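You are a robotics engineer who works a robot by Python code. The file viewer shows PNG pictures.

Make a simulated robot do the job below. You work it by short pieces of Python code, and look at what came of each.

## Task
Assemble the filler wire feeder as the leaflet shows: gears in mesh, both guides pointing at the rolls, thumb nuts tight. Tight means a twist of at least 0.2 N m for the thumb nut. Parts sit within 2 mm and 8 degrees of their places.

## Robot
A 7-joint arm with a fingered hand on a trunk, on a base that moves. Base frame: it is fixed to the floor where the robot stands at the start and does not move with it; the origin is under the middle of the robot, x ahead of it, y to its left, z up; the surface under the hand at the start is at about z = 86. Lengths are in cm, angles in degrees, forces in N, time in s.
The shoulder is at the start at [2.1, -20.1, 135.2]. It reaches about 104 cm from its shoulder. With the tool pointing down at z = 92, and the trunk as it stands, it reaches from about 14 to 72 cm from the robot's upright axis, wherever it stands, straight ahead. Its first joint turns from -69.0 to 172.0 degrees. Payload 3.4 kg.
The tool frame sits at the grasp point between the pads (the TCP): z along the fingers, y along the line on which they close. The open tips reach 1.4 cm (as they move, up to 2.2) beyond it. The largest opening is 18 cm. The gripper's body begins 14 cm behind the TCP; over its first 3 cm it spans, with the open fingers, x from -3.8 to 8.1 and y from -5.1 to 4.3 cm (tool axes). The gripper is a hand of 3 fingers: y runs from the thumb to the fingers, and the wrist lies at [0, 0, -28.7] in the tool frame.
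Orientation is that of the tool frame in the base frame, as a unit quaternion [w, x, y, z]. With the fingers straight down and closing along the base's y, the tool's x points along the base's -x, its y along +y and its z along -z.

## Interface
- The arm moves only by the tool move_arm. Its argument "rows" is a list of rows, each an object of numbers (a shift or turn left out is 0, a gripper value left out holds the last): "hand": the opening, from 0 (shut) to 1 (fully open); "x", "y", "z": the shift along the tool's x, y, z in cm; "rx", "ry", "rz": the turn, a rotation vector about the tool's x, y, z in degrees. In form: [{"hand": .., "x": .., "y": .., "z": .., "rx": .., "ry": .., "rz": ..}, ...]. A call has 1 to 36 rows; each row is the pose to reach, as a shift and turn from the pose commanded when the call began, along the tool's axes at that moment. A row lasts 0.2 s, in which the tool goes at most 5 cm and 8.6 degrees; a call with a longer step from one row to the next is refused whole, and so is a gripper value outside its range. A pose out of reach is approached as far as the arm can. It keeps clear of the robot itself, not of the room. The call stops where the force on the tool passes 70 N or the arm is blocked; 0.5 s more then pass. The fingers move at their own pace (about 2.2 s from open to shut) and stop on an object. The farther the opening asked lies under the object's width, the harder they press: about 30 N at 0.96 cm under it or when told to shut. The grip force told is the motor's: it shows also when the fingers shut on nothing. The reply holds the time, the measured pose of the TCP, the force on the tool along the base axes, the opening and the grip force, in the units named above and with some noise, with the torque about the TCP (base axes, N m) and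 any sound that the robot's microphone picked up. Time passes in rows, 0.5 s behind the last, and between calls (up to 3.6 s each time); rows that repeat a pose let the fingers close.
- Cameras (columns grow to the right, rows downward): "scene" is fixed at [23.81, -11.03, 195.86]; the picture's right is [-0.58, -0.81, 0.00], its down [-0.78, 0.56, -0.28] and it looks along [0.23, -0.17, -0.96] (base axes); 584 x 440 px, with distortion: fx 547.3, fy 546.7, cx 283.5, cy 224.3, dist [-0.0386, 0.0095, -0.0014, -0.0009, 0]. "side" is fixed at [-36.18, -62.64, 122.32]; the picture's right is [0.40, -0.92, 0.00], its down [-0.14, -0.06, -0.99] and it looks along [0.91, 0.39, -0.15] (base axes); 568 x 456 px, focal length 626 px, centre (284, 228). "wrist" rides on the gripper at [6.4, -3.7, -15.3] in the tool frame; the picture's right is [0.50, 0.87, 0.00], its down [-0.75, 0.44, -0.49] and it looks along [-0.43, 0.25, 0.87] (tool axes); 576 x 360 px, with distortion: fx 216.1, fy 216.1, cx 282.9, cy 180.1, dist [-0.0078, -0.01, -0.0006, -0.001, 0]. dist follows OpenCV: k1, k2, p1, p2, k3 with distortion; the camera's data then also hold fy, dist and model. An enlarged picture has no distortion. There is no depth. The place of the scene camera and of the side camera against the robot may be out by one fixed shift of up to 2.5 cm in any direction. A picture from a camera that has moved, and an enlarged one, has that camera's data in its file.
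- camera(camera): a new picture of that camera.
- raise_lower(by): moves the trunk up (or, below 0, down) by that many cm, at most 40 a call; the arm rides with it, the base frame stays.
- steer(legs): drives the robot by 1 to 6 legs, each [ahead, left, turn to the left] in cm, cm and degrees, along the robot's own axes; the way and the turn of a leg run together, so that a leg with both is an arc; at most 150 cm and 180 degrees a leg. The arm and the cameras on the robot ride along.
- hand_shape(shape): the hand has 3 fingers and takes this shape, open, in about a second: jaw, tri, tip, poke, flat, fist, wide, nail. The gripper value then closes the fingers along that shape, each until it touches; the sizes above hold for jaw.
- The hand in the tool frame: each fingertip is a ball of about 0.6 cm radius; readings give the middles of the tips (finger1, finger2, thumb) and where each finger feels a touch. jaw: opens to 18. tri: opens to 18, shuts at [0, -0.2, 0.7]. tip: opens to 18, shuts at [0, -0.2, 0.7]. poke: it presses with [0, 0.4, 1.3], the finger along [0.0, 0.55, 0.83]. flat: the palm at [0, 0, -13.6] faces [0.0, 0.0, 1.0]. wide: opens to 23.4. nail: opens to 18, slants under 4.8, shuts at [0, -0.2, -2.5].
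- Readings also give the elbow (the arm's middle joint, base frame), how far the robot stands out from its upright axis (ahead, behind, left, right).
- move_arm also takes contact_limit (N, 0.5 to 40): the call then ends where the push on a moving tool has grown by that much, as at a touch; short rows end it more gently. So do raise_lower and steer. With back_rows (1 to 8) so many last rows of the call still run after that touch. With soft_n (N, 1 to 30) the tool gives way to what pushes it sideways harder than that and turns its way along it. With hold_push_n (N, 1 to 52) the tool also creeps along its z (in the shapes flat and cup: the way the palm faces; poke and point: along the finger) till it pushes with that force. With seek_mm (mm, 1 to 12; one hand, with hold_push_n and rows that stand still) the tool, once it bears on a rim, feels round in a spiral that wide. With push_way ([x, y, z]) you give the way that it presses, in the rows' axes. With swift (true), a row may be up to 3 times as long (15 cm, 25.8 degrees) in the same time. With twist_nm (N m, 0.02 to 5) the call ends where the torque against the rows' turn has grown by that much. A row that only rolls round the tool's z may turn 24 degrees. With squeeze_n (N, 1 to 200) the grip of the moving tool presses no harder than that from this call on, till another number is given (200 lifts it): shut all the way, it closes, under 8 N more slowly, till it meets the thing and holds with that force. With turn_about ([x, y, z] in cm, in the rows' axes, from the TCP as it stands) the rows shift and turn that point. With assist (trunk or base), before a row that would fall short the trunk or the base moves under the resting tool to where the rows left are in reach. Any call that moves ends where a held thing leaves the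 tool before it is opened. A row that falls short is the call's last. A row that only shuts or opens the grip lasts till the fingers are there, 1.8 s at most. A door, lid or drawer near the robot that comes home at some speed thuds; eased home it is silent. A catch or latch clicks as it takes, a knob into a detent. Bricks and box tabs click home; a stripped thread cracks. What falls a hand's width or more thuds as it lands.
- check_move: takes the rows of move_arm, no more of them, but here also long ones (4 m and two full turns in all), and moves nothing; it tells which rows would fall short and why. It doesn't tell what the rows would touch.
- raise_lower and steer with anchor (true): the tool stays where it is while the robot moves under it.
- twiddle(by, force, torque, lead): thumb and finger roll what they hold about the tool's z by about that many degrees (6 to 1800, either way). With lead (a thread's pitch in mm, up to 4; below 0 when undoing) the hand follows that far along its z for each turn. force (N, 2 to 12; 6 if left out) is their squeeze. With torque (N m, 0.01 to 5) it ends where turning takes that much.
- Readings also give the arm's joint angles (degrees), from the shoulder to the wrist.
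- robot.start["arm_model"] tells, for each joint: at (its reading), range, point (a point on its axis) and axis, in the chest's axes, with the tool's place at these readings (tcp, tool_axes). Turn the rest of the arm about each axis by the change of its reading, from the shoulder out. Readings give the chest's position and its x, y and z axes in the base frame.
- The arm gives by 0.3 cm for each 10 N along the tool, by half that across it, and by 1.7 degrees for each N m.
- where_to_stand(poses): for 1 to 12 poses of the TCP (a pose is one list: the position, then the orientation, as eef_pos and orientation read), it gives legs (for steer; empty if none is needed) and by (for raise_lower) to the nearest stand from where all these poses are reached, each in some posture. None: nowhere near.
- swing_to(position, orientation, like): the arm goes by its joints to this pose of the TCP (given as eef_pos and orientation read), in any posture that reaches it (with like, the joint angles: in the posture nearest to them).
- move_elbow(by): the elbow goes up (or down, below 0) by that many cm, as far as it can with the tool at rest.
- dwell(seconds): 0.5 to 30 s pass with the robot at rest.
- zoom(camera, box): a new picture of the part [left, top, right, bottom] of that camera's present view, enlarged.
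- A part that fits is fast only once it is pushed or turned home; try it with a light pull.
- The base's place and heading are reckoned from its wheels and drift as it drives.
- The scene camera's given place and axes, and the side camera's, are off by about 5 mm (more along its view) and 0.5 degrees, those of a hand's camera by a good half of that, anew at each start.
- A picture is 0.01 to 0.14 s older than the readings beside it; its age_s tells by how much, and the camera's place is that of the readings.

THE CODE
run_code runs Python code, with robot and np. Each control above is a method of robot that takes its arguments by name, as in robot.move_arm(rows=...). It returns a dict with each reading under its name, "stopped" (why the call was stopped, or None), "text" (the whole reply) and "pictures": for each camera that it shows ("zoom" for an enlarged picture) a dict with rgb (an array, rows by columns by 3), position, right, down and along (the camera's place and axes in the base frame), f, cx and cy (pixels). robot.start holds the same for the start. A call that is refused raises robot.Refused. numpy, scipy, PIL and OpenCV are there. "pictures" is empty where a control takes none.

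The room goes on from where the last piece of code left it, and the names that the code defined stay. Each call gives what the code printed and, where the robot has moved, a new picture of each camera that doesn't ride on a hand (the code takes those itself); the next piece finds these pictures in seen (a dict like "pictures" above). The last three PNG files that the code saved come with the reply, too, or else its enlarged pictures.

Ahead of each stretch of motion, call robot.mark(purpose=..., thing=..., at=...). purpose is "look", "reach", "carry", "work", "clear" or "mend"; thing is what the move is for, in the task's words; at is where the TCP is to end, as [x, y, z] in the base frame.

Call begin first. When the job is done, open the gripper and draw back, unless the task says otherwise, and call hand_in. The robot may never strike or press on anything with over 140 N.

Request:
begin()

```text
The code runs in /workdir/runs/start0.
time_s: 0.0
eef_pos: [31.36, -57.06, 119.6]
orientation: [0.0, 0.0, 1.0, -0.001]
contact_force: [-0.2, 0.3, -0.4]
moment: [-0.01, -0.01, 0.01]
opening: 17.99
finger_force: 0.0
shape: jaw
fingertips: [[8.26, 4.8, 0.75], [-8.22, 4.8, 0.68], [-0.02, -9.6, 0.81]]
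joint angles: [66.6, 106.1, -49.1, 120.6, 104.5, -102.2, -71.8]
elbow: [-4.64, -57.47, 140.4]
trunk travel left (down, up): [-45.8, 8.5]
robot x, y, heading: [-0.04, 0.26, -0.3]
stands out: [40.5, 25.8, 23.9, 67.5]
chest position: [0.21, -0.86, 135.16]
chest axes: [[1.0, 0.0, -0.0046], [0.0, 1.0, 0.0064], [0.0046, -0.0064, 1.0]]
at 0 s; pictures: scene, side
```

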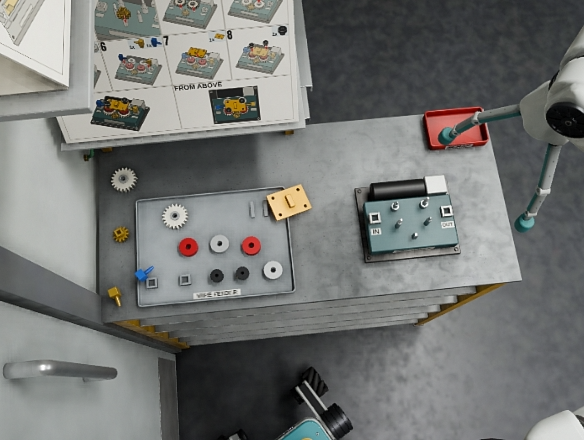

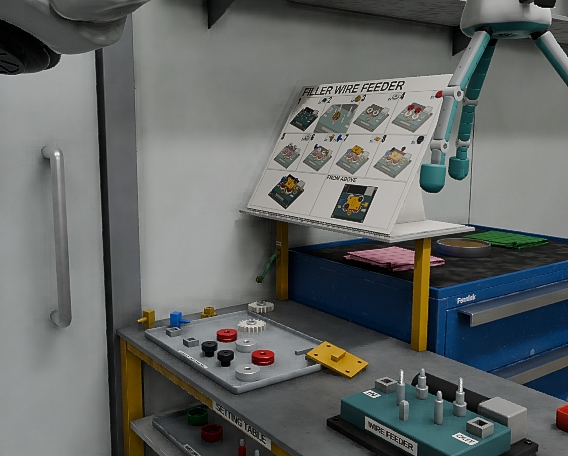

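```python
from PIL import Image
import cv2, os
print(robot.start.keys())
print(robot.start['arm_model'])
def save(p, name):
    Image.fromarray(np.asarray(p['rgb']).astype(np.uint8)).save(name)
def Z(cam, box, name=None):
    r = robot.zoom(camera=cam, box=box)
    p = r['pictures']['zoom']
    if name: save(p, name)
    return p
p=Z('side',[255,65,455,235],'a.png')
print({k:(v if k!='rgb' else v.shape) for k,v in p.items()})
p=Z('scene',[60,0,310,140],'b.png')
p=Z('scene',[95,150,325,320],'c.png')
```

```text
dict_keys(['stopped', 'text', 'time_s', 'eef_pos', 'orientation', 'contact_force', 'moment', 'opening', 'finger_force', 'shape', 'fingertips', 'joint angles', 'elbow', 'trunk travel left (down, up)', 'robot x, y, heading', 'stands out', 'chest position', 'chest axes', 'pictures', 'arm_model'])
{'at': [66.61, 106.1, -49.15, 120.55, 104.54, -102.2, -71.77], 'range': [[-66.0, 170.0], [-23.0, 147.0], [-147.0, 147.0], [2.0, 144.0], [-164.0, 164.0], [-115.0, 115.0], [-172.0, 172.0]], 'point': [[1.89, -11.74, 0.13], [1.89, -19.23, 0.18], [-1.05, -30.31, 1.52], [-4.93, -56.84, 5.65], [6.41, -56.32, 8.89], [30.89, -55.16, 14.09], [30.92, -55.24, 8.59]], 'axis': [[0.0, -1.0, 0.0064], [-0.3962, -0.0059, -0.9181], [-0.2547, -0.96, 0.116], [-0.2773, 0.1874, 0.9423], [0.9273, 0.309, 0.2114], [0.3132, -0.9496, 0.0146], [0.0047, -0.0138, -0.9999]], 'slides': [False, False, False, False, False, False, False], 'tcp': [31.03, -55.56, -14.62], 'tool_axes': [[-1.0, -0.0005, -0.0047], [-0.0004, 0.9999, -0.0138], [0.0047, -0.0138, -0.9999]]}
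{'position': array([-36.18, -62.64, 122.32]), 'right': array([ 0.3965, -0.918 ,  0.    ]), 'down': array([-0.1396, -0.0603, -0.9884]), 'along': array([ 0.9073,  0.3919, -0.1521]), 'f': 1680.3, 'cx': 93.6, 'cy': 437.2, 'age_s': 0.101, 'rgb': (456, 568, 3)}
at 0 s; pictures: a.png, b.png, c.png
```

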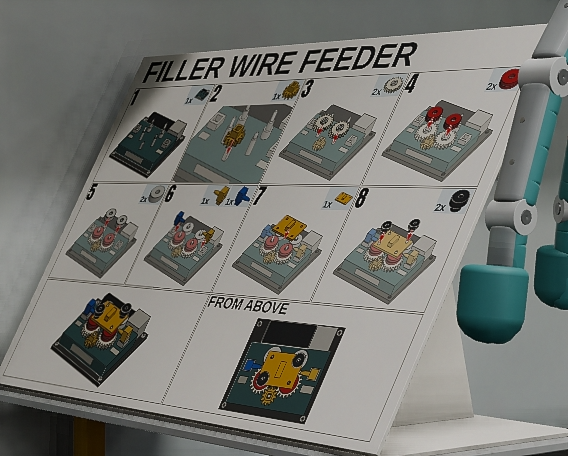

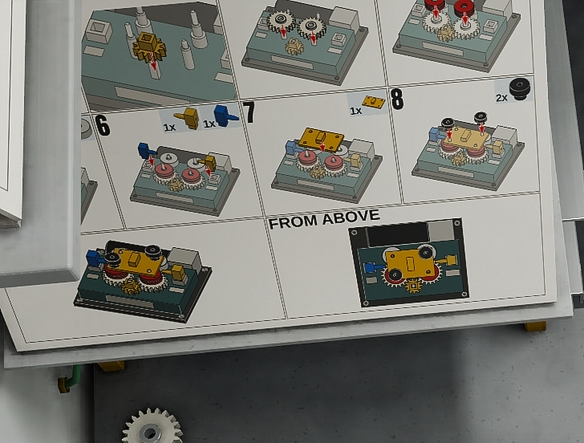

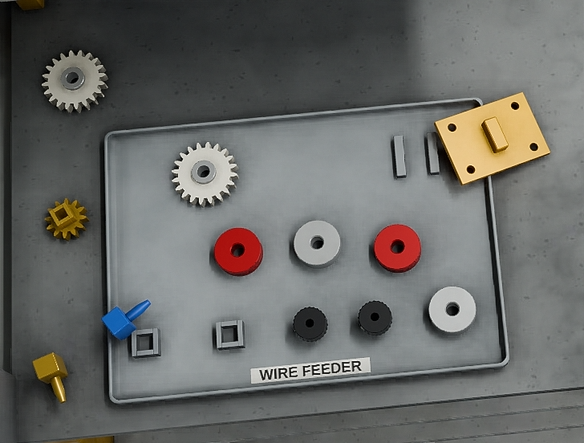

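```python
def mont(ps, name, cols=2, sc=1.5):
    ims=[cv2.resize(np.asarray(p['rgb']).astype(np.uint8),None,fx=sc,fy=sc,interpolation=cv2.INTER_CUBIC) for p in ps]
    h=max(i.shape[0] for i in ims); w=max(i.shape[1] for i in ims)
    rows=(len(ims)+cols-1)//cols
    M=np.zeros((rows*h,cols*w,3),np.uint8)
    for k,i in enumerate(ims):
        M[(k//cols)*h:(k//cols)*h+i.shape[0],(k%cols)*w:(k%cols)*w+i.shape[1]]=i
    Image.fromarray(M).save(name)
mont([Z('side',[283,90,363,140]),Z('side',[355,85,440,137]),Z('side',[268,130,348,180]),Z('side',[335,130,420,182])],'a.png')
mont([Z('scene',[92,0,172,60]),Z('scene',[155,0,235,60]),Z('scene',[90,30,170,90]),Z('scene',[160,28,240,88])],'b.png')
mont([Z('scene',[222,20,302,80]),Z('scene',[195,78,275,138]),Z('scene',[82,82,162,142]),Z('side',[318,172,398,232])],'c.png')
```

```text
at 0 s; pictures: a.png, b.png, c.png
```

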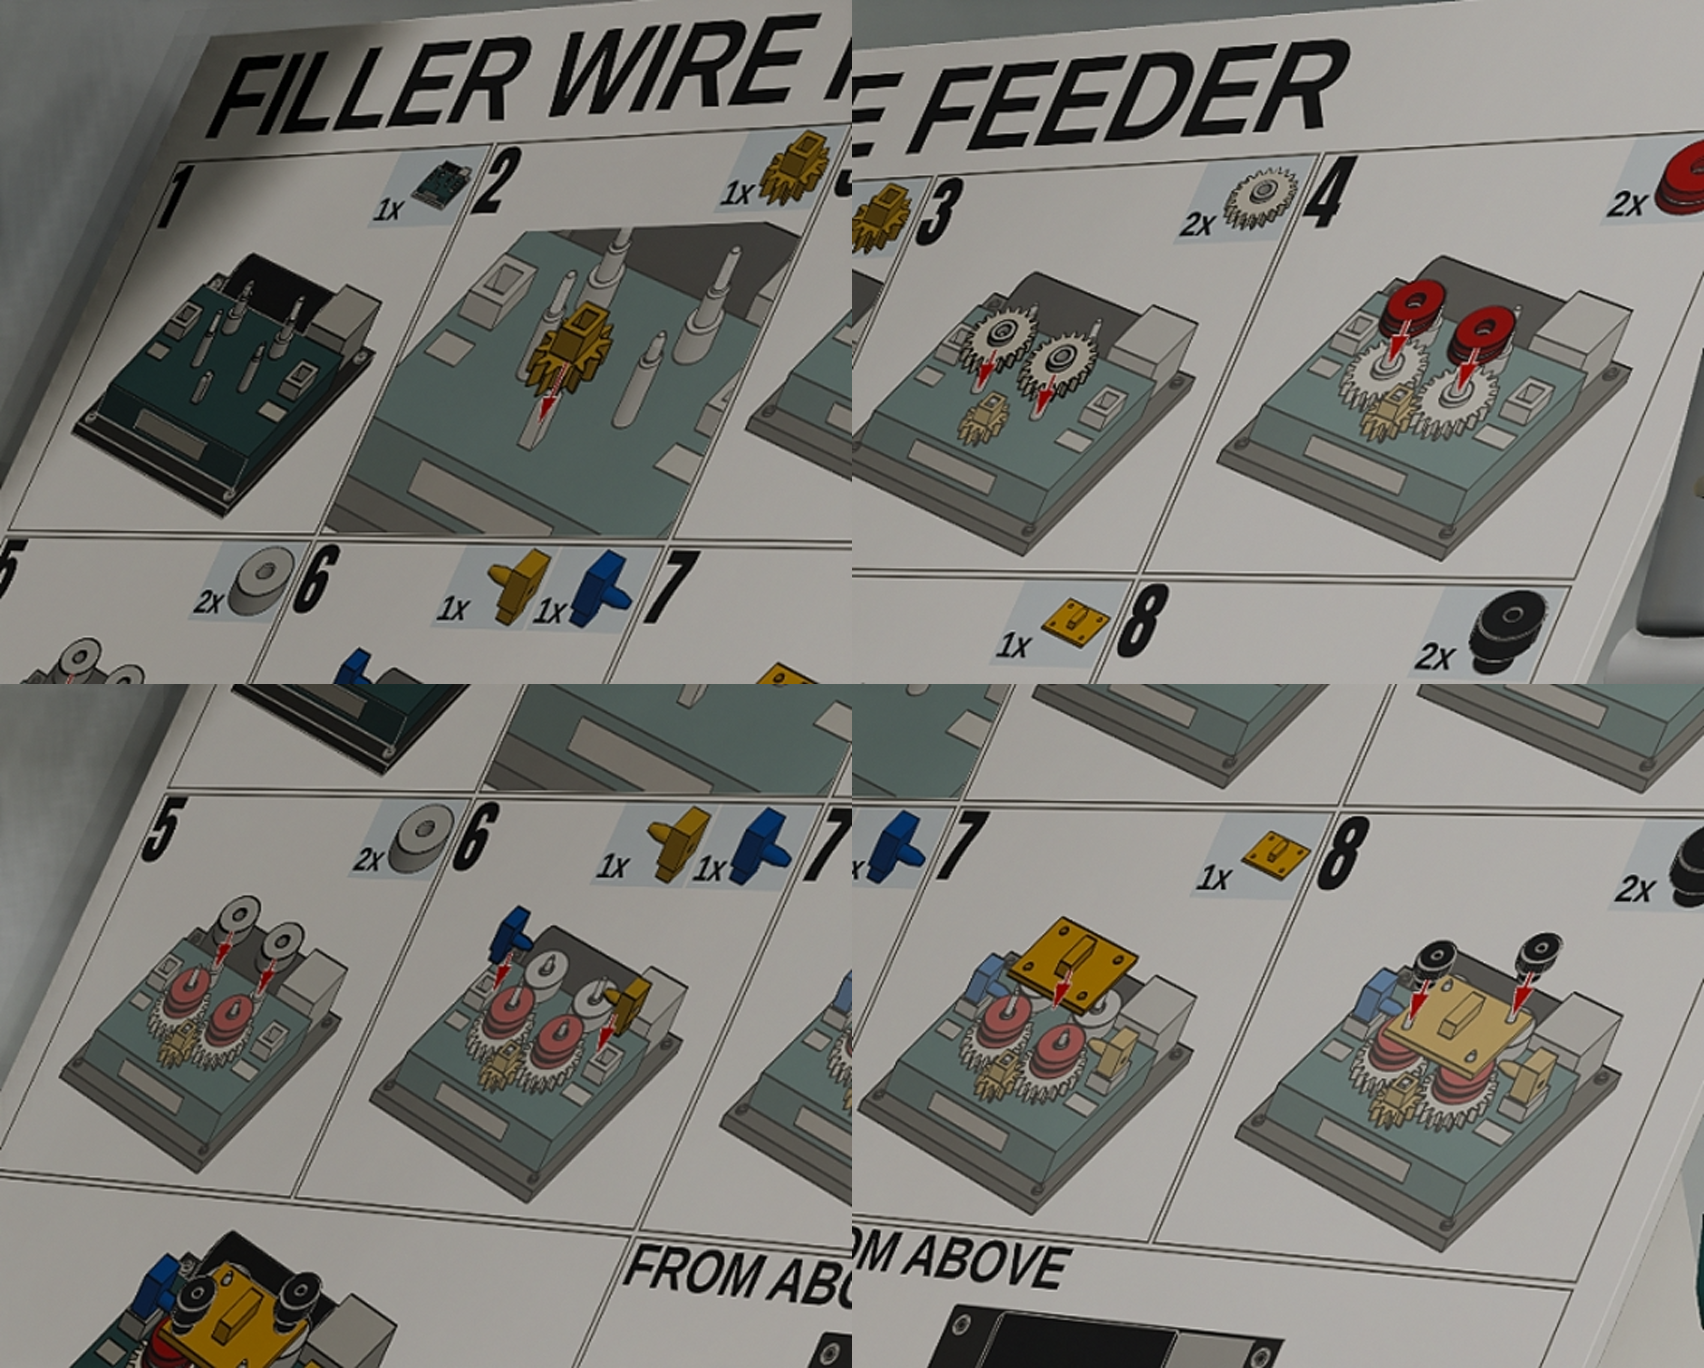

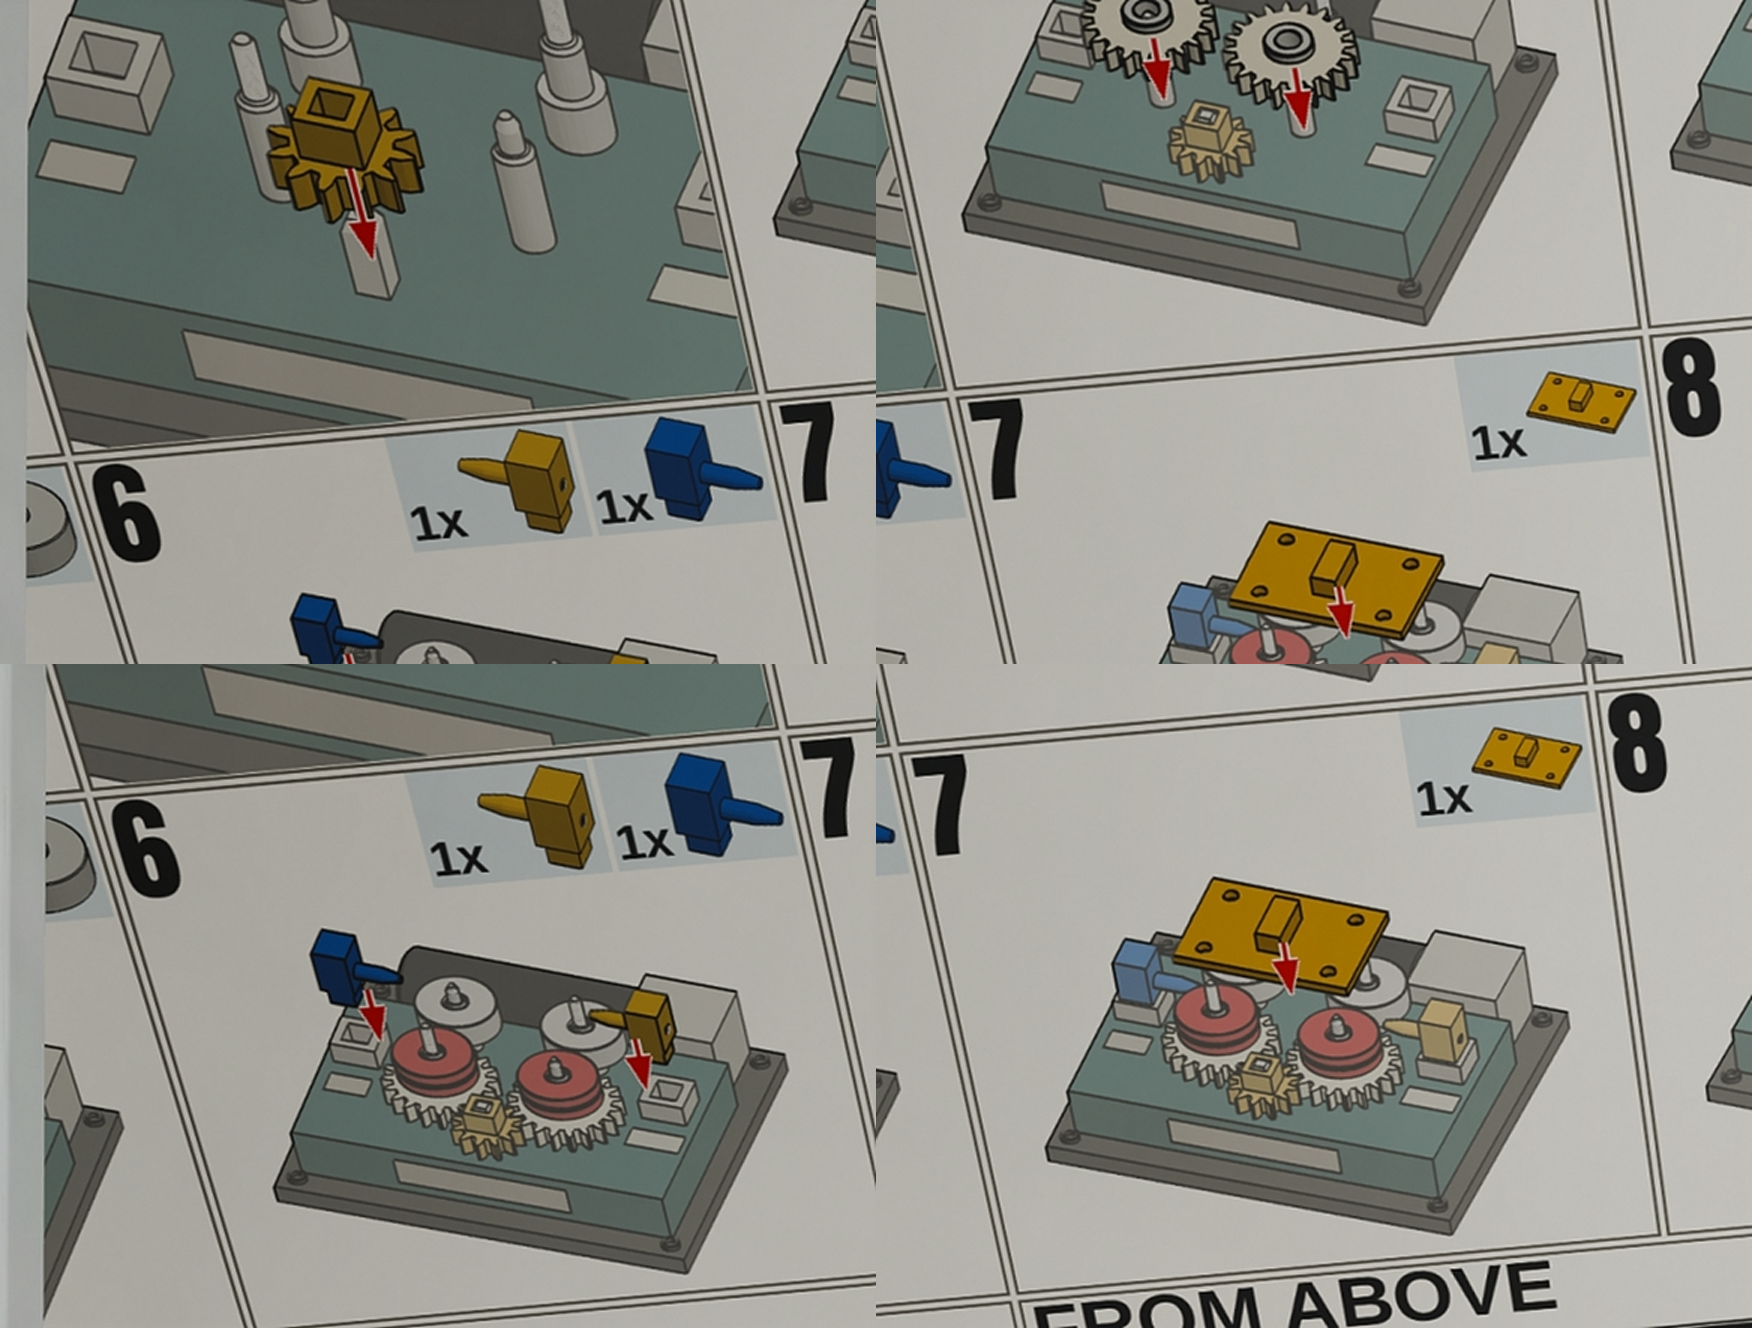

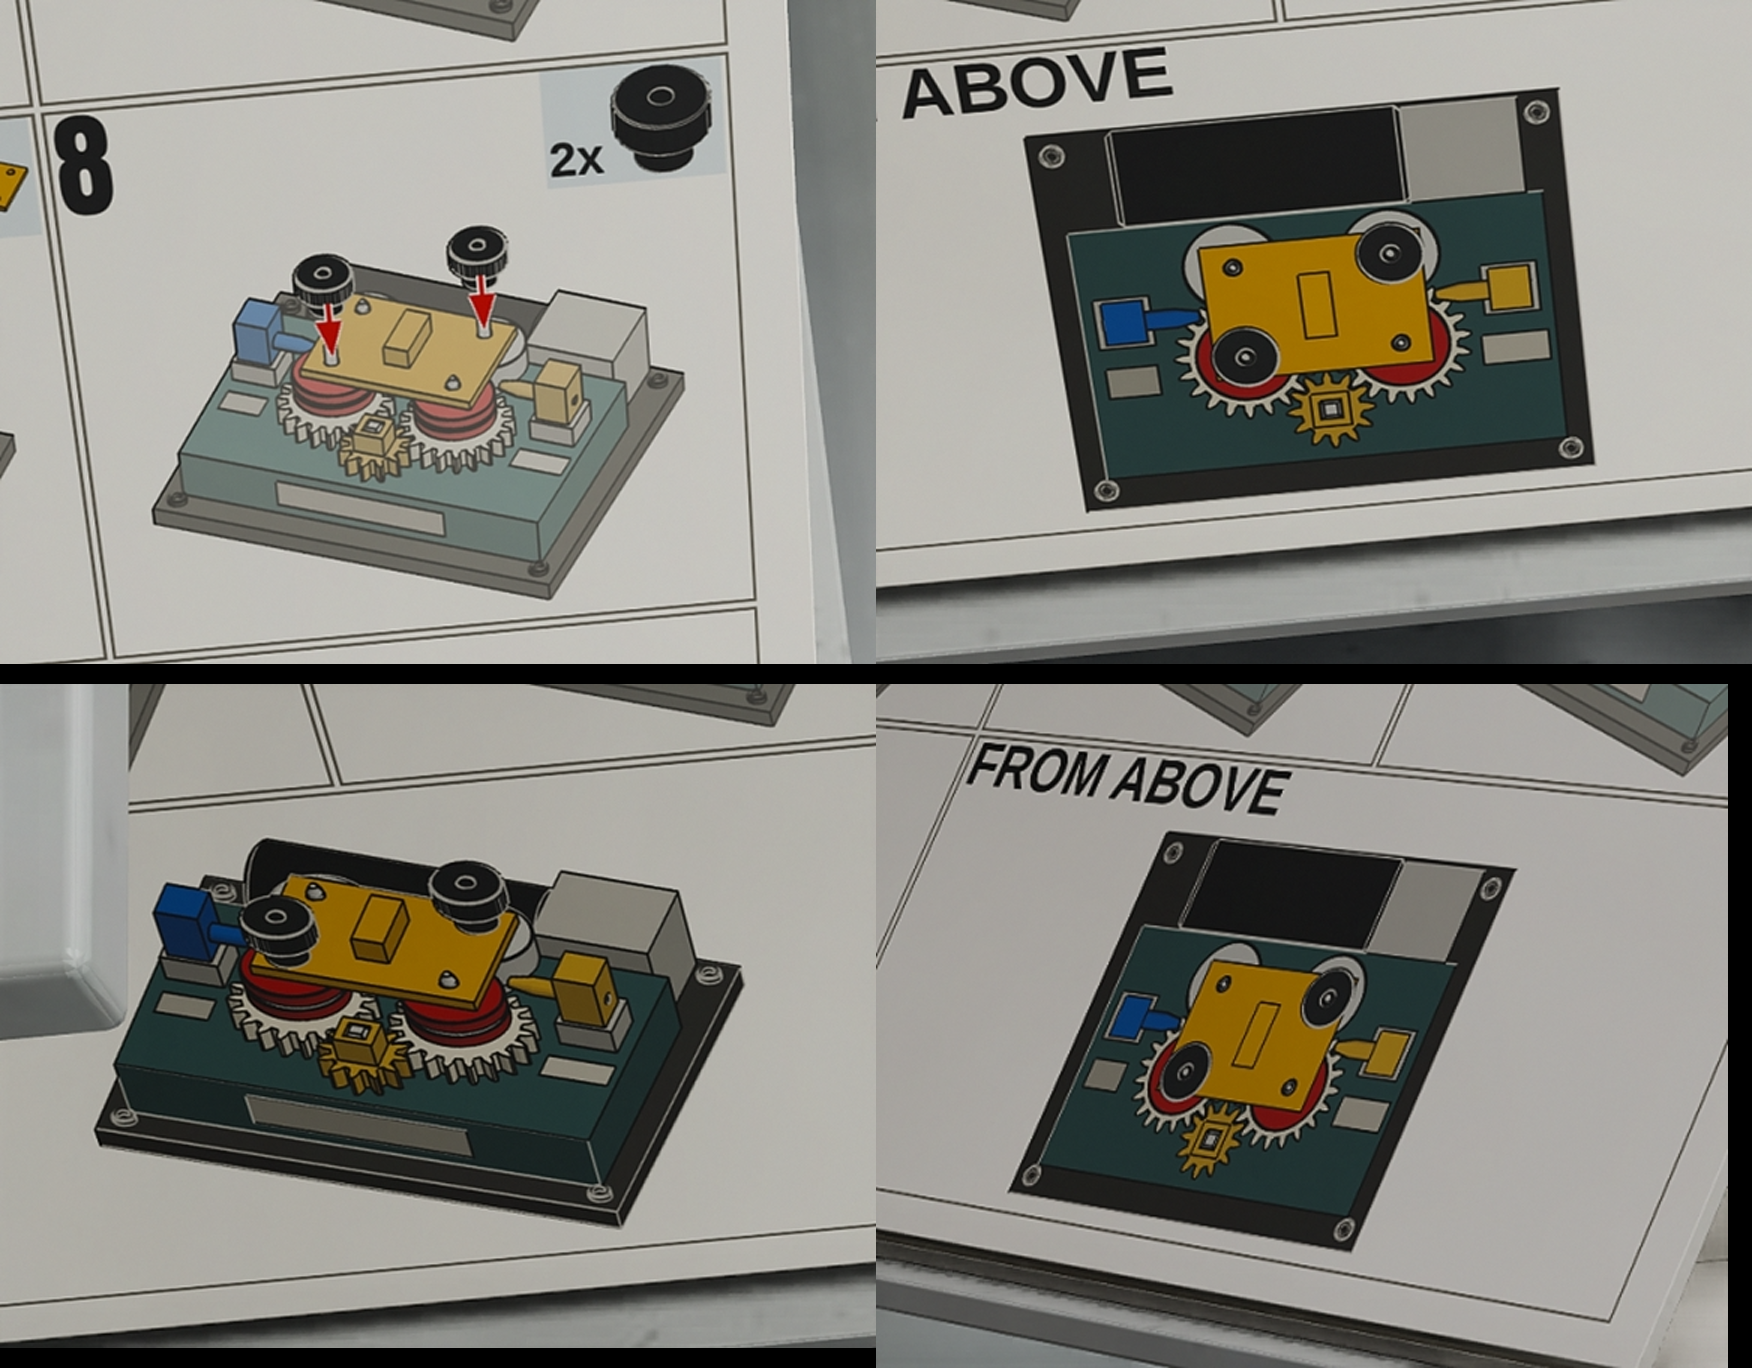

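```python
P={}
P['base_sc']=Z('scene',[350,170,470,265]); P['base_sd']=Z('side',[325,360,535,456])
P['base_sc2']=Z('scene',[365,185,461,255]); P['base_sd2']=Z('side',[365,362,500,450])
mont([P['base_sc'],P['base_sd'],P['base_sc2'],P['base_sd2']],'a.png')
P['l1']=Z('scene',[100,160,196,232]);P['l2']=Z('scene',[98,240,194,312]);P['l3']=Z('scene',[175,225,290,300]);P['l4']=Z('scene',[230,170,326,242])
mont([P['l1'],P['l2'],P['l3'],P['l4']],'b.png')
P['s1']=Z('side',[128,290,223,360]);P['s2']=Z('side',[195,290,290,360]);P['s3']=Z('side',[190,325,285,395]);P['s4']=Z('side',[280,325,375,395])
mont([P['s1'],P['s2'],P['s3'],P['s4']],'c.png')
for k,p in P.items(): print(k,p['f'],p['cx'],p['cy'],p['rgb'].shape)
print(P['l1']['right'],P['l1']['down'],P['l1']['along'])
```

```text
base_sc 2535.2 -296.6 252.6 (443, 584, 3)
base_sd 1694.3 -110.9 -160.7 (456, 568, 3)
base_sc2 3299.8 -491.9 246.7 (443, 584, 3)
base_sd2 2635.6 -340.8 -503.3 (456, 568, 3)
l1 3308.4 1113.3 392.6 (443, 584, 3)
l2 3302.6 1124.6 -92.8 (443, 584, 3)
l3 2774.8 550.9 26.9 (443, 584, 3)
l4 3325.8 325.3 332.7 (443, 584, 3)
s1 3745.4 932.7 -352.0 (456, 568, 3)
s2 3745.4 532.1 -352.0 (456, 568, 3)
s3 3745.4 562.0 -561.2 (456, 568, 3)
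s4 3745.4 23.9 -561.2 (456, 568, 3)
[-0.5817 -0.8134  0.    ] [-0.7798  0.5576 -0.2846] [ 0.2315 -0.1656 -0.9586]
at 0 s; pictures: a.png, b.png, c.png
```

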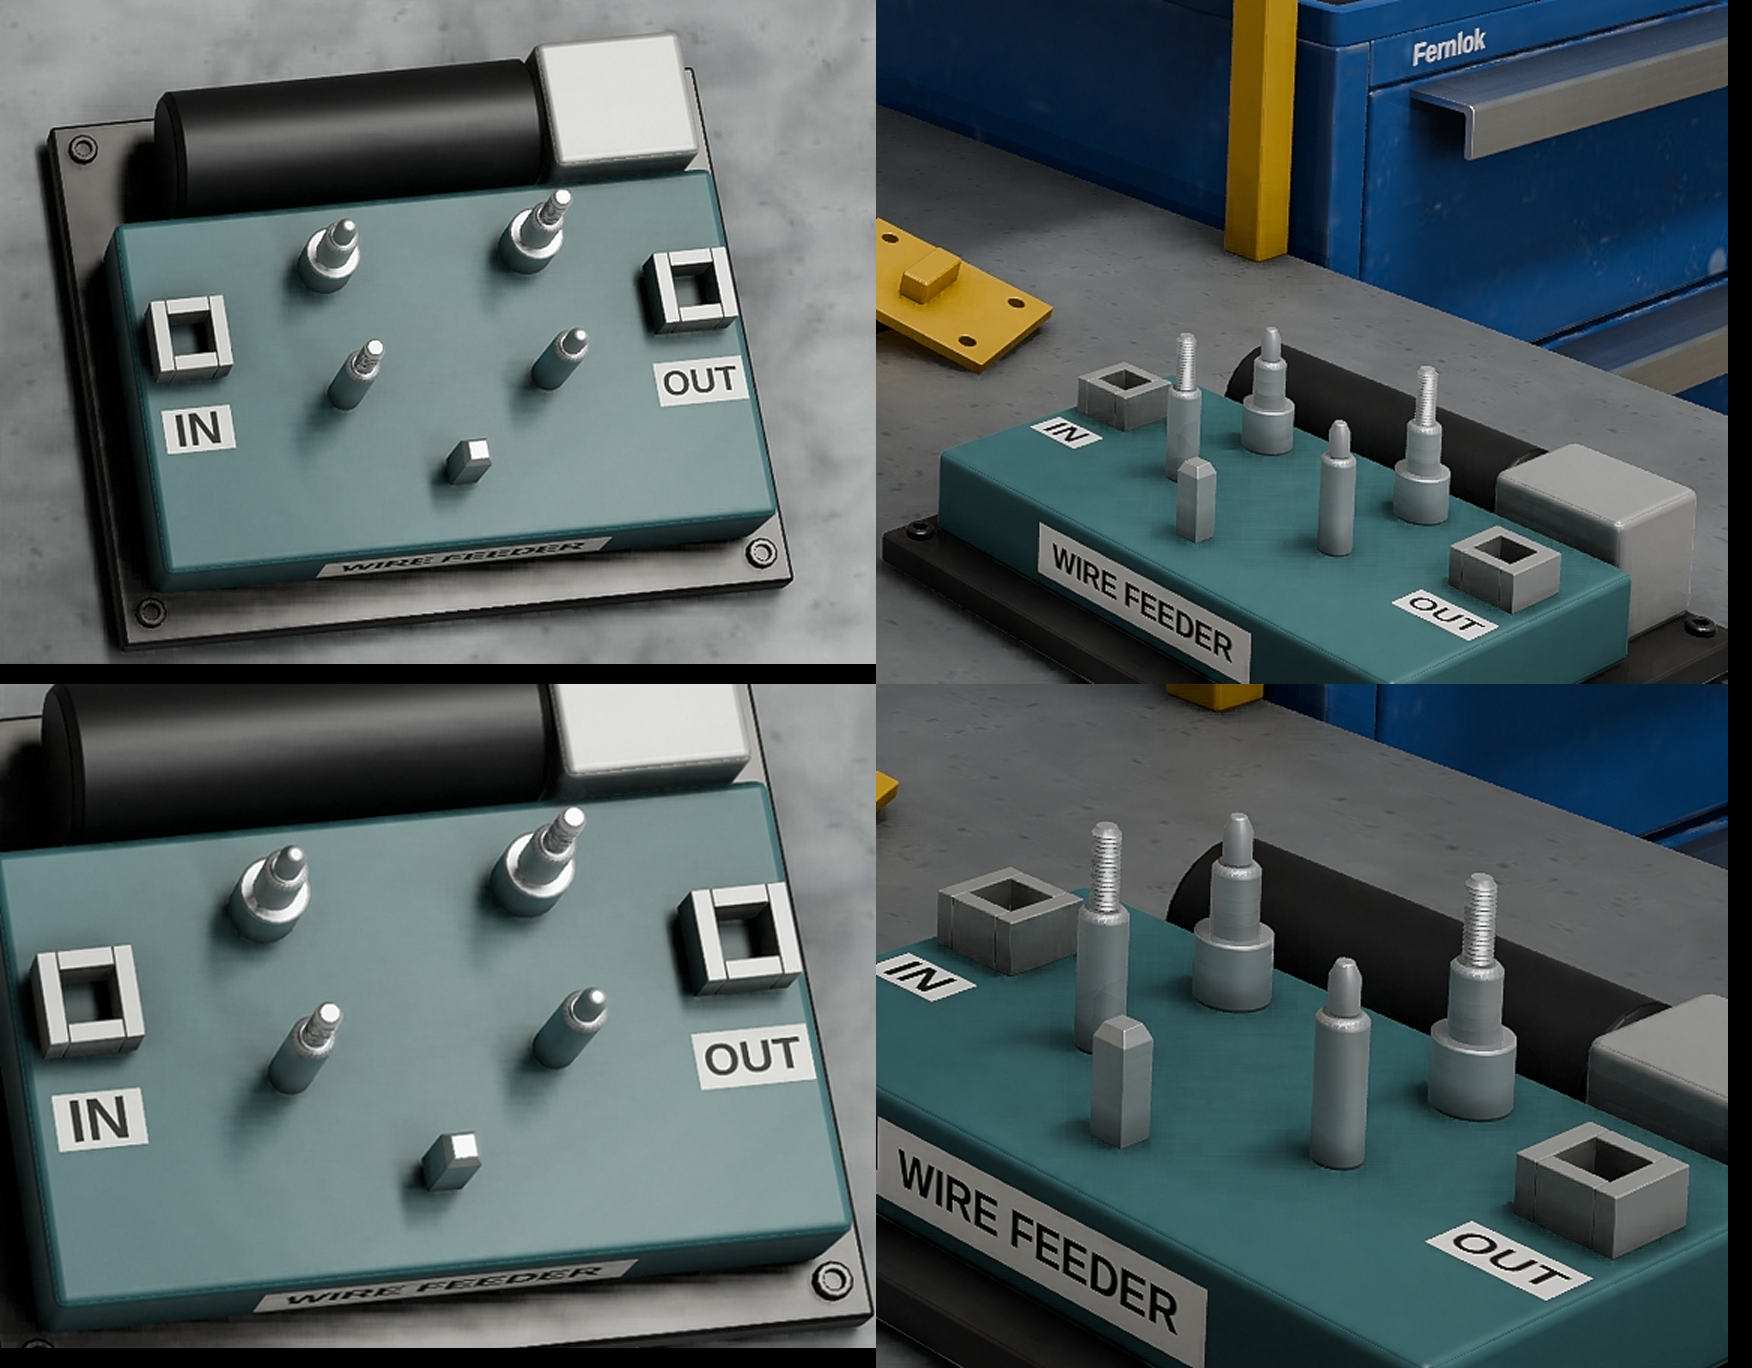

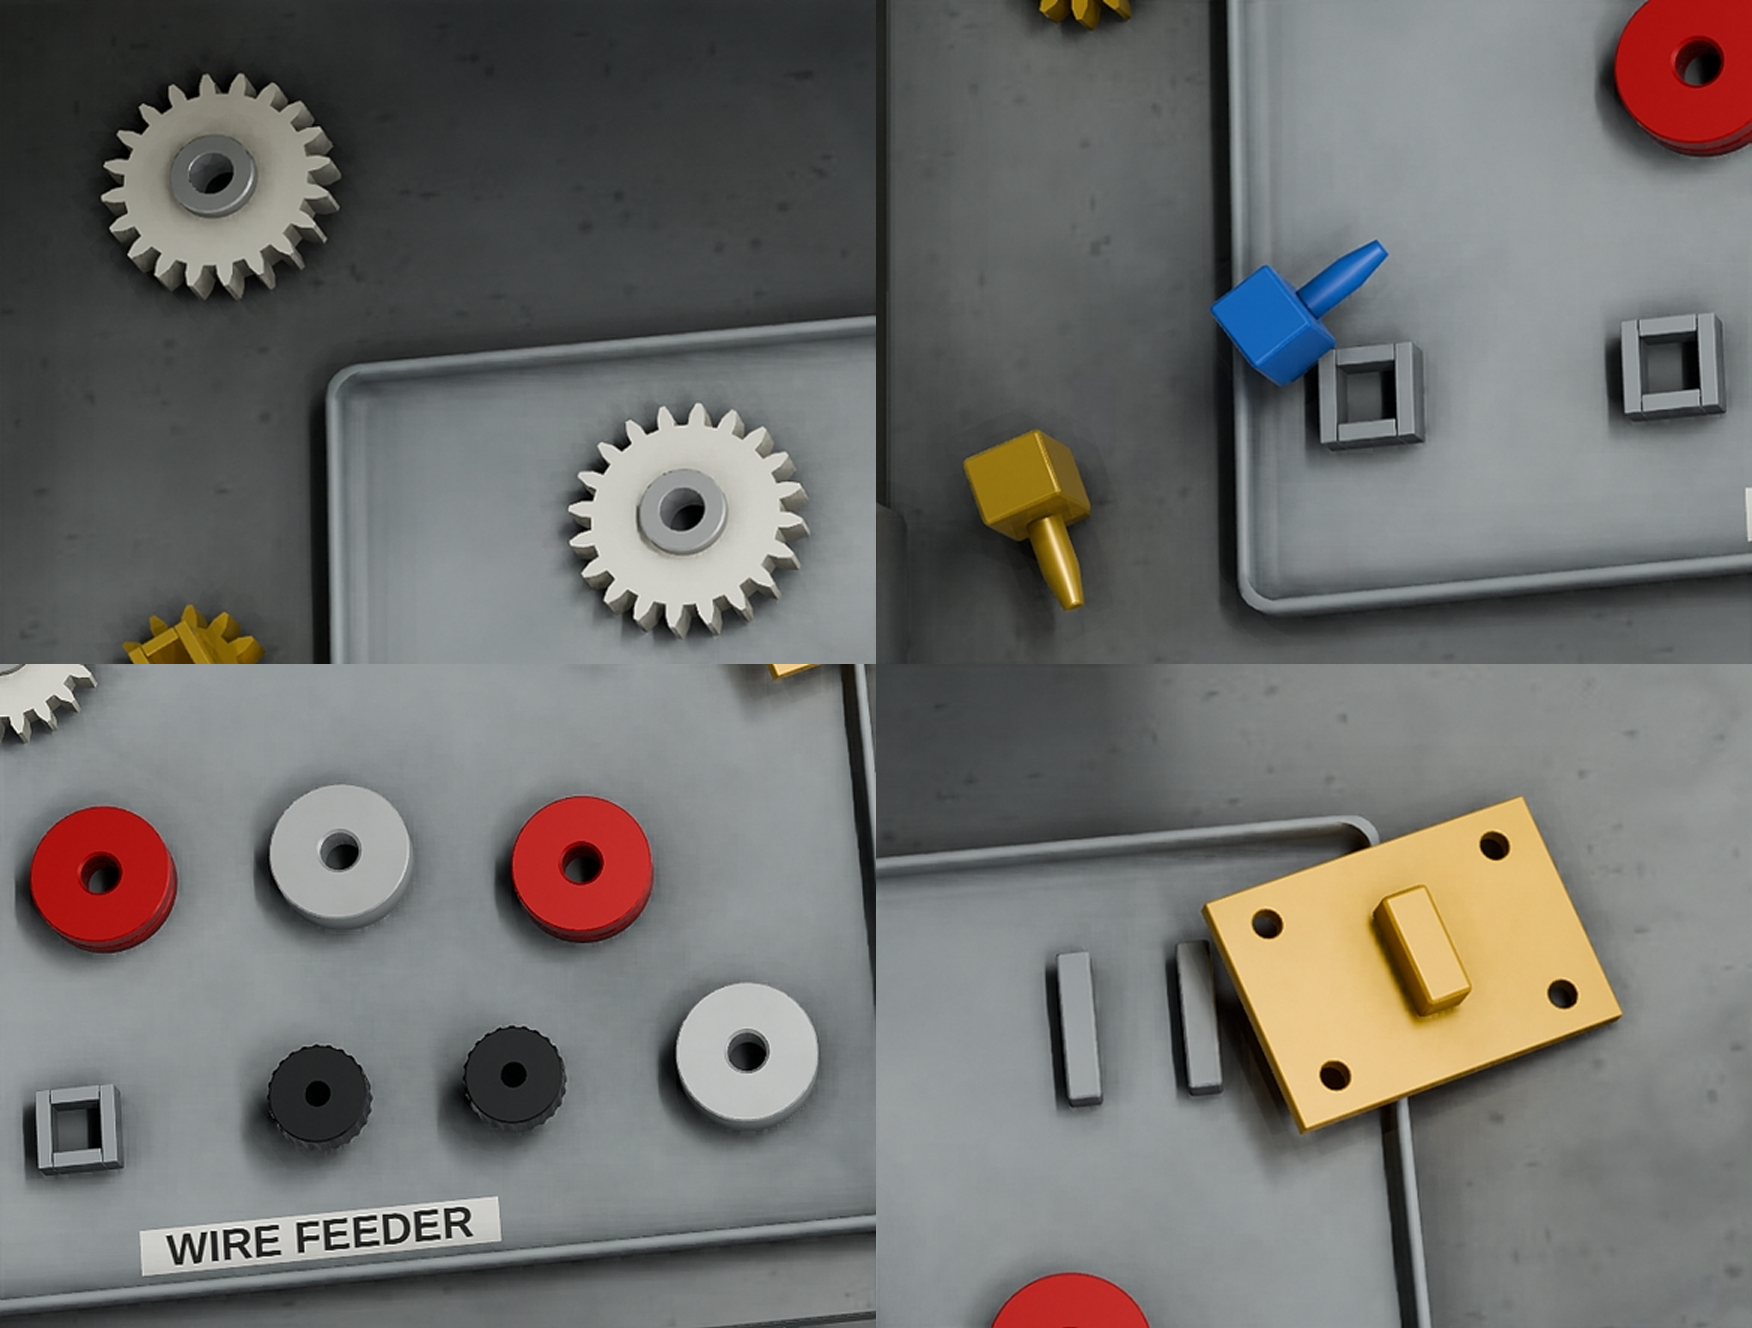

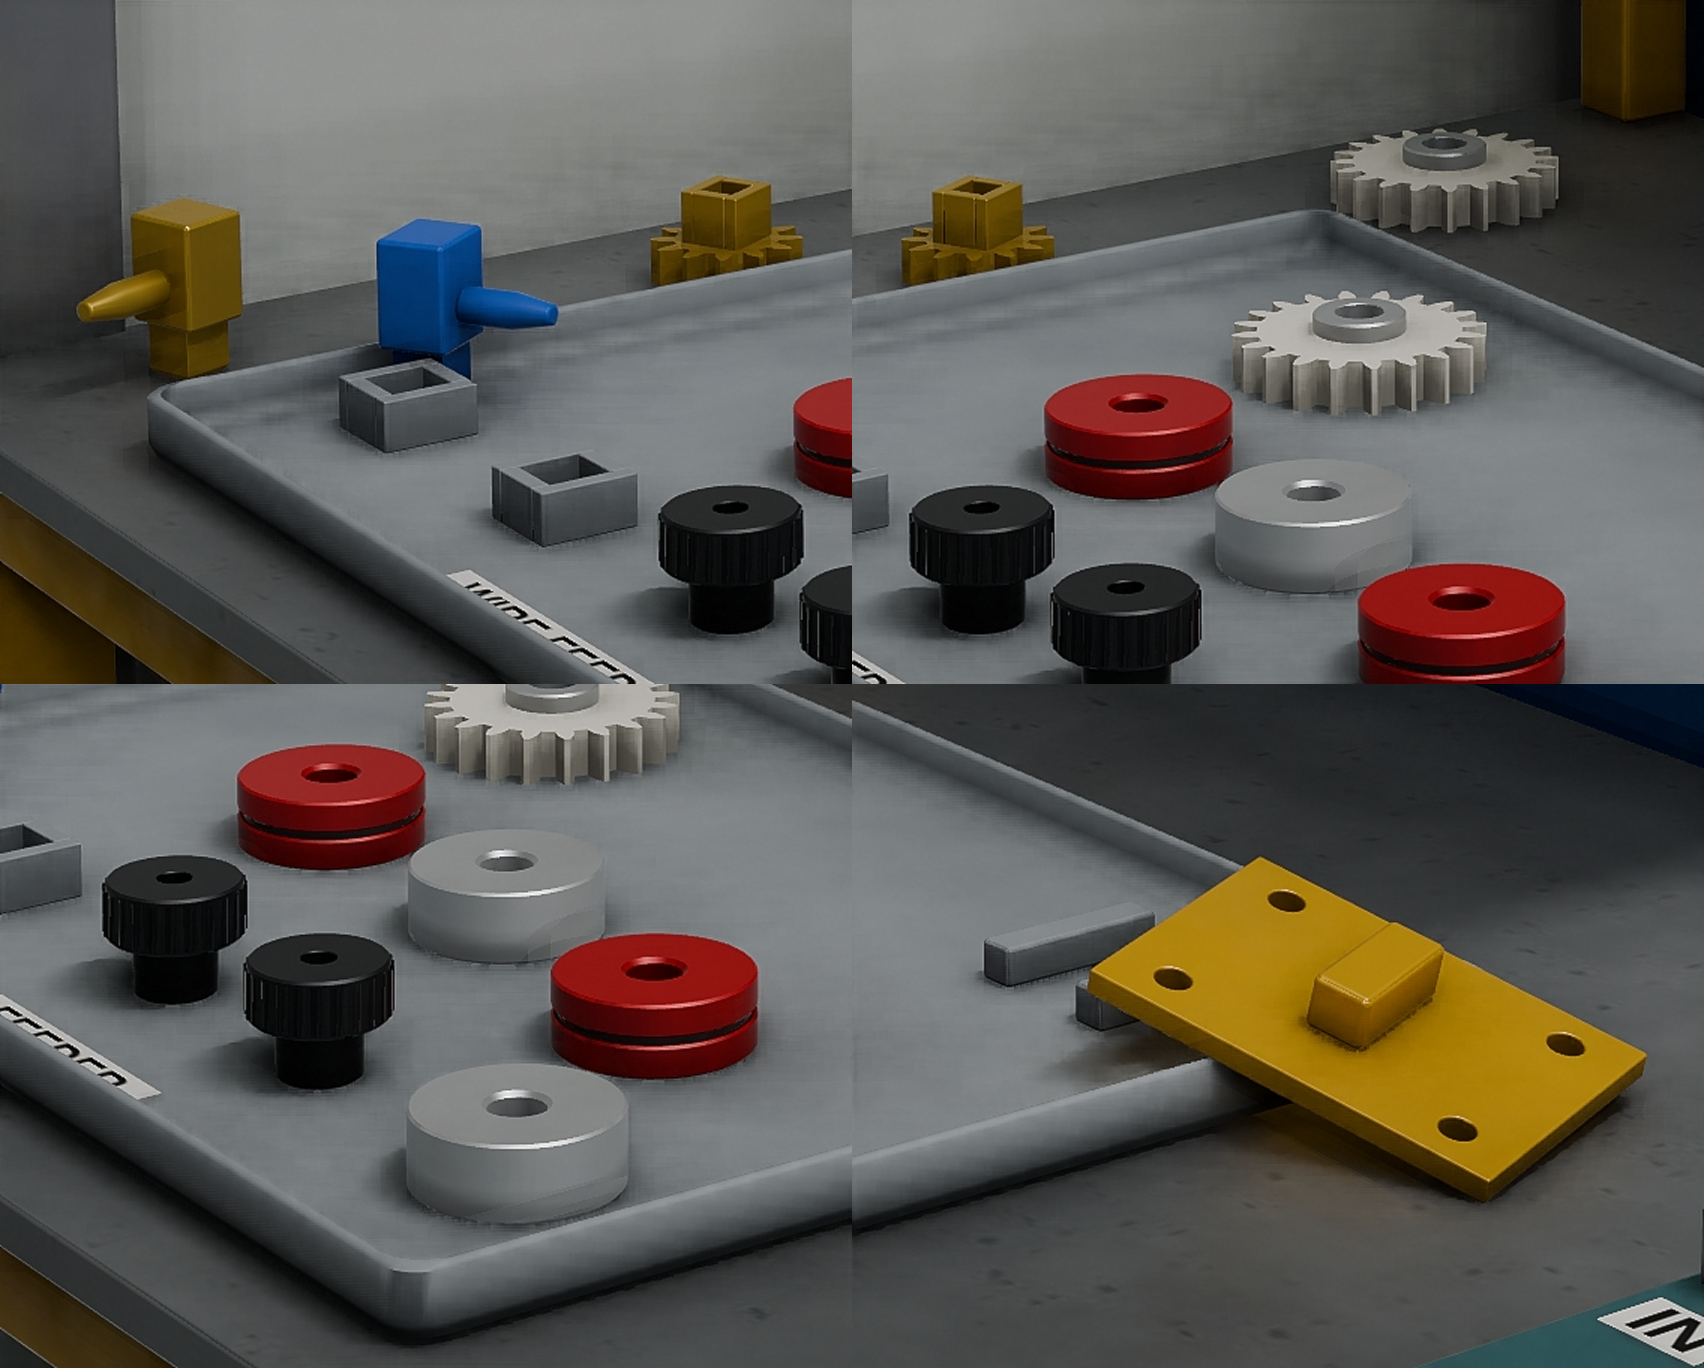

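```python
from scipy.spatial.transform import Rotation as Rot
from scipy.optimize import least_squares
np.set_printoptions(precision=2,suppress=True,linewidth=160)
def ray(p,u,v):
    x=(u-p['cx'])/p['f']; y=(v-p['cy'])/p.get('fy',p['f'])
    if p.get('dist') is not None:
        K=np.array([[p['f'],0,p['cx']],[0,p.get('fy',p['f']),p['cy']],[0,0,1.]])
        x,y=cv2.undistortPoints(np.array([[[u,v]]],float),K,np.array(p['dist'],float))[0,0]
    d=x*np.array(p['right'])+y*np.array(p['down'])+np.array(p['along'])
    return np.array(p['position'],float),d/np.linalg.norm(d)
def proj(p,X):
    X=np.atleast_2d(X)-np.array(p['position'])
    c=np.stack([X@np.array(p['right']),X@np.array(p['down']),X@np.array(p['along'])],1)
    x=c[:,0]/c[:,2];y=c[:,1]/c[:,2]
    if p.get('dist') is not None:
        k1,k2,p1,p2,k3=p['dist']; r2=x*x+y*y; g=1+k1*r2+k2*r2**2+k3*r2**3
        x,y=x*g+2*p1*x*y+p2*(r2+2*x*x), y*g+p1*(r2+2*y*y)+2*p2*x*y
    return np.stack([p['f']*x+p['cx'],p.get('fy',p['f'])*y+p['cy']],1)
def onz(p,u,v,z):
    o,d=ray(p,u,v); return o+d*(z-o[2])/d[2]
def tri(rs):
    A=np.zeros((3,3));b=np.zeros(3)
    for o,d in rs:
        M=np.eye(3)-np.outer(d,d);A+=M;b+=M@o
    X=np.linalg.solve(A,b)
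    return X,[round(float(np.linalg.norm((np.eye(3)-np.outer(d,d))@(X-o))),2) for o,d in rs]
def mp(u,v,k,W,H,sc=1.5):  # montage pixel -> tile pixel
    return ((u-(k%2)*W+0.5)/sc-0.5,(v-(k//2)*H+0.5)/sc-0.5)
A_=lambda u,v,k: mp(u,v,k,876,684)
B_=lambda u,v,k: mp(u,v,k,876,664)
C_=lambda u,v,k: mp(u,v,k,852,684)
obs={
 'FL':(('base_sc2',A_(330,1013,2)),('base_sd2',A_(1106,825,3))),
 'FR':(('base_sc2',A_(596,997,2)),('base_sd2',A_(1344,960,3))),
 'BL':(('base_sc2',A_(293,855,2)),('base_sd2',A_(1238,816,3))),
 'BR':(('base_sc2',A_(573,819,2)),('base_sd2',A_(1482,877,3))),
 'SQ':(('base_sc2',A_(464,1145,2)),('base_sd2',A_(1122,1021,3))),
 'IN':(('base_sc2',A_(87,994,2)),('base_sd2',A_(1010,894,3))),
 'OUT':(('base_sc2',A_(749,931,2)),('base_sd2',A_(1603,1158,3))),
 'gearA':(('l1',B_(211,174,0)),('s2',C_(1444,144,1))),
 'gearB':(('l1',B_(681,509,0)),('s2',C_(1359,311,1))),
 'blue':(('l2',B_(1262,315,1)),('s1',C_(429,231,0))),
 'yel':(('l2',B_(1012,480,1)),('s1',C_(186,210,0))),
 'red1':(('l3',B_(100,873,2)),('s3',C_(331,773,2))),
 'grey1':(('l3',B_(339,850,2)),('s3',C_(506,860,2))),
 'red2':(('l3',B_(581,863,2)),('s3',C_(655,968,2))),
 'grey2':(('l3',B_(747,1050,2)),('s3',C_(517,1103,2))),
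 'nut1':(('l3',B_(317,1093,2)),('s3',C_(174,877,2))),
 'nut2':(('l3',B_(513,1074,2)),('s3',C_(318,957,2))),
 'pBL':(('l4',B_(1267,923,3)),('s4',C_(1286,900,3))),
 'pFL':(('l4',B_(1335,1075,3)),('s4',C_(1172,978,3))),
 'pBR':(('l4',B_(1494,845,3)),('s4',C_(1565,1044,3))),
 'pFR':(('l4',B_(1562,993,3)),('s4',C_(1457,1128,3))),
}
X0={}
for k,o in obs.items():
    X,e=tri([ray(P[a],*uv) for a,uv in o]); X0[k]=X; print(k,X,e)
w=robot.camera(camera='wrist')['pictures']['wrist']; W0=w
print({k:(v if k!='rgb' else v.shape) for k,v in w.items()})
mont([w],'a.png',1,2.5)
P['f_sc']=Z('scene',[425,110,560,240]);P['f_sd']=Z('side',[400,120,500,200]);P['pin']=Z('scene',[80,200,176,272])
mont([P['f_sc'],P['f_sd'],P['pin'],Z('side',[468,10,568,200])],'b.png')
```

```text
FL [ 35.64 -47.43  94.08] [0.4, 0.4]
FR [ 32.64 -52.49  93.45] [0.46, 0.46]
BL [ 39.01 -49.31  93.35] [0.4, 0.4]
BR [ 36.   -54.42  94.08] [0.47, 0.47]
SQ [ 31.85 -48.67  91.92] [0.42, 0.42]
IN [ 39.54 -44.6   90.73] [0.33, 0.33]
OUT [ 32.06 -57.21  90.89] [0.54, 0.54]
gearA [78.31 -7.92 86.98] [0.03, 0.03]
gearB [ 64.75 -12.45  87.39] [0.01, 0.01]
blue [57.64 -0.43 89.6 ] [0.13, 0.13]
yel [57.86  5.81 89.26] [0.23, 0.23]
red1 [ 57.53 -11.17  87.42] [0.02, 0.02]
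grey1 [ 54.29 -16.7   87.42] [0.03, 0.03]
red2 [ 50.19 -21.76  87.43] [0.06, 0.06]
grey2 [ 43.41 -22.43  87.46] [0.06, 0.06]
nut1 [ 48.96 -12.59  88.22] [0.03, 0.03]
nut2 [ 46.36 -17.02  88.21] [0.01, 0.01]
pBL [ 55.65 -30.96  88.25] [0.19, 0.19]
pFL [ 51.87 -30.18  87.94] [0.18, 0.18]
pBR [ 54.55 -36.57  86.79] [0.26, 0.26]
pFR [ 50.79 -35.8   86.5 ] [0.24, 0.24]
{'position': array([ 24.95, -60.8 , 134.79]), 'right': array([-0.5 ,  0.87,  0.  ]), 'down': array([0.75, 0.44, 0.49]), 'along': array([ 0.42,  0.25, -0.87]), 'f': 216.1, 'cx': 282.9, 'cy': 180.1, 'fy': 216.1, 'dist': array([-0.01, -0.01, -0.  , -0.  ,  0.  ]), 'model': 'radial', 'age_s': 0.09, 'rgb': (360, 576, 3)}
at 0 s; pictures: a.png, b.png
```

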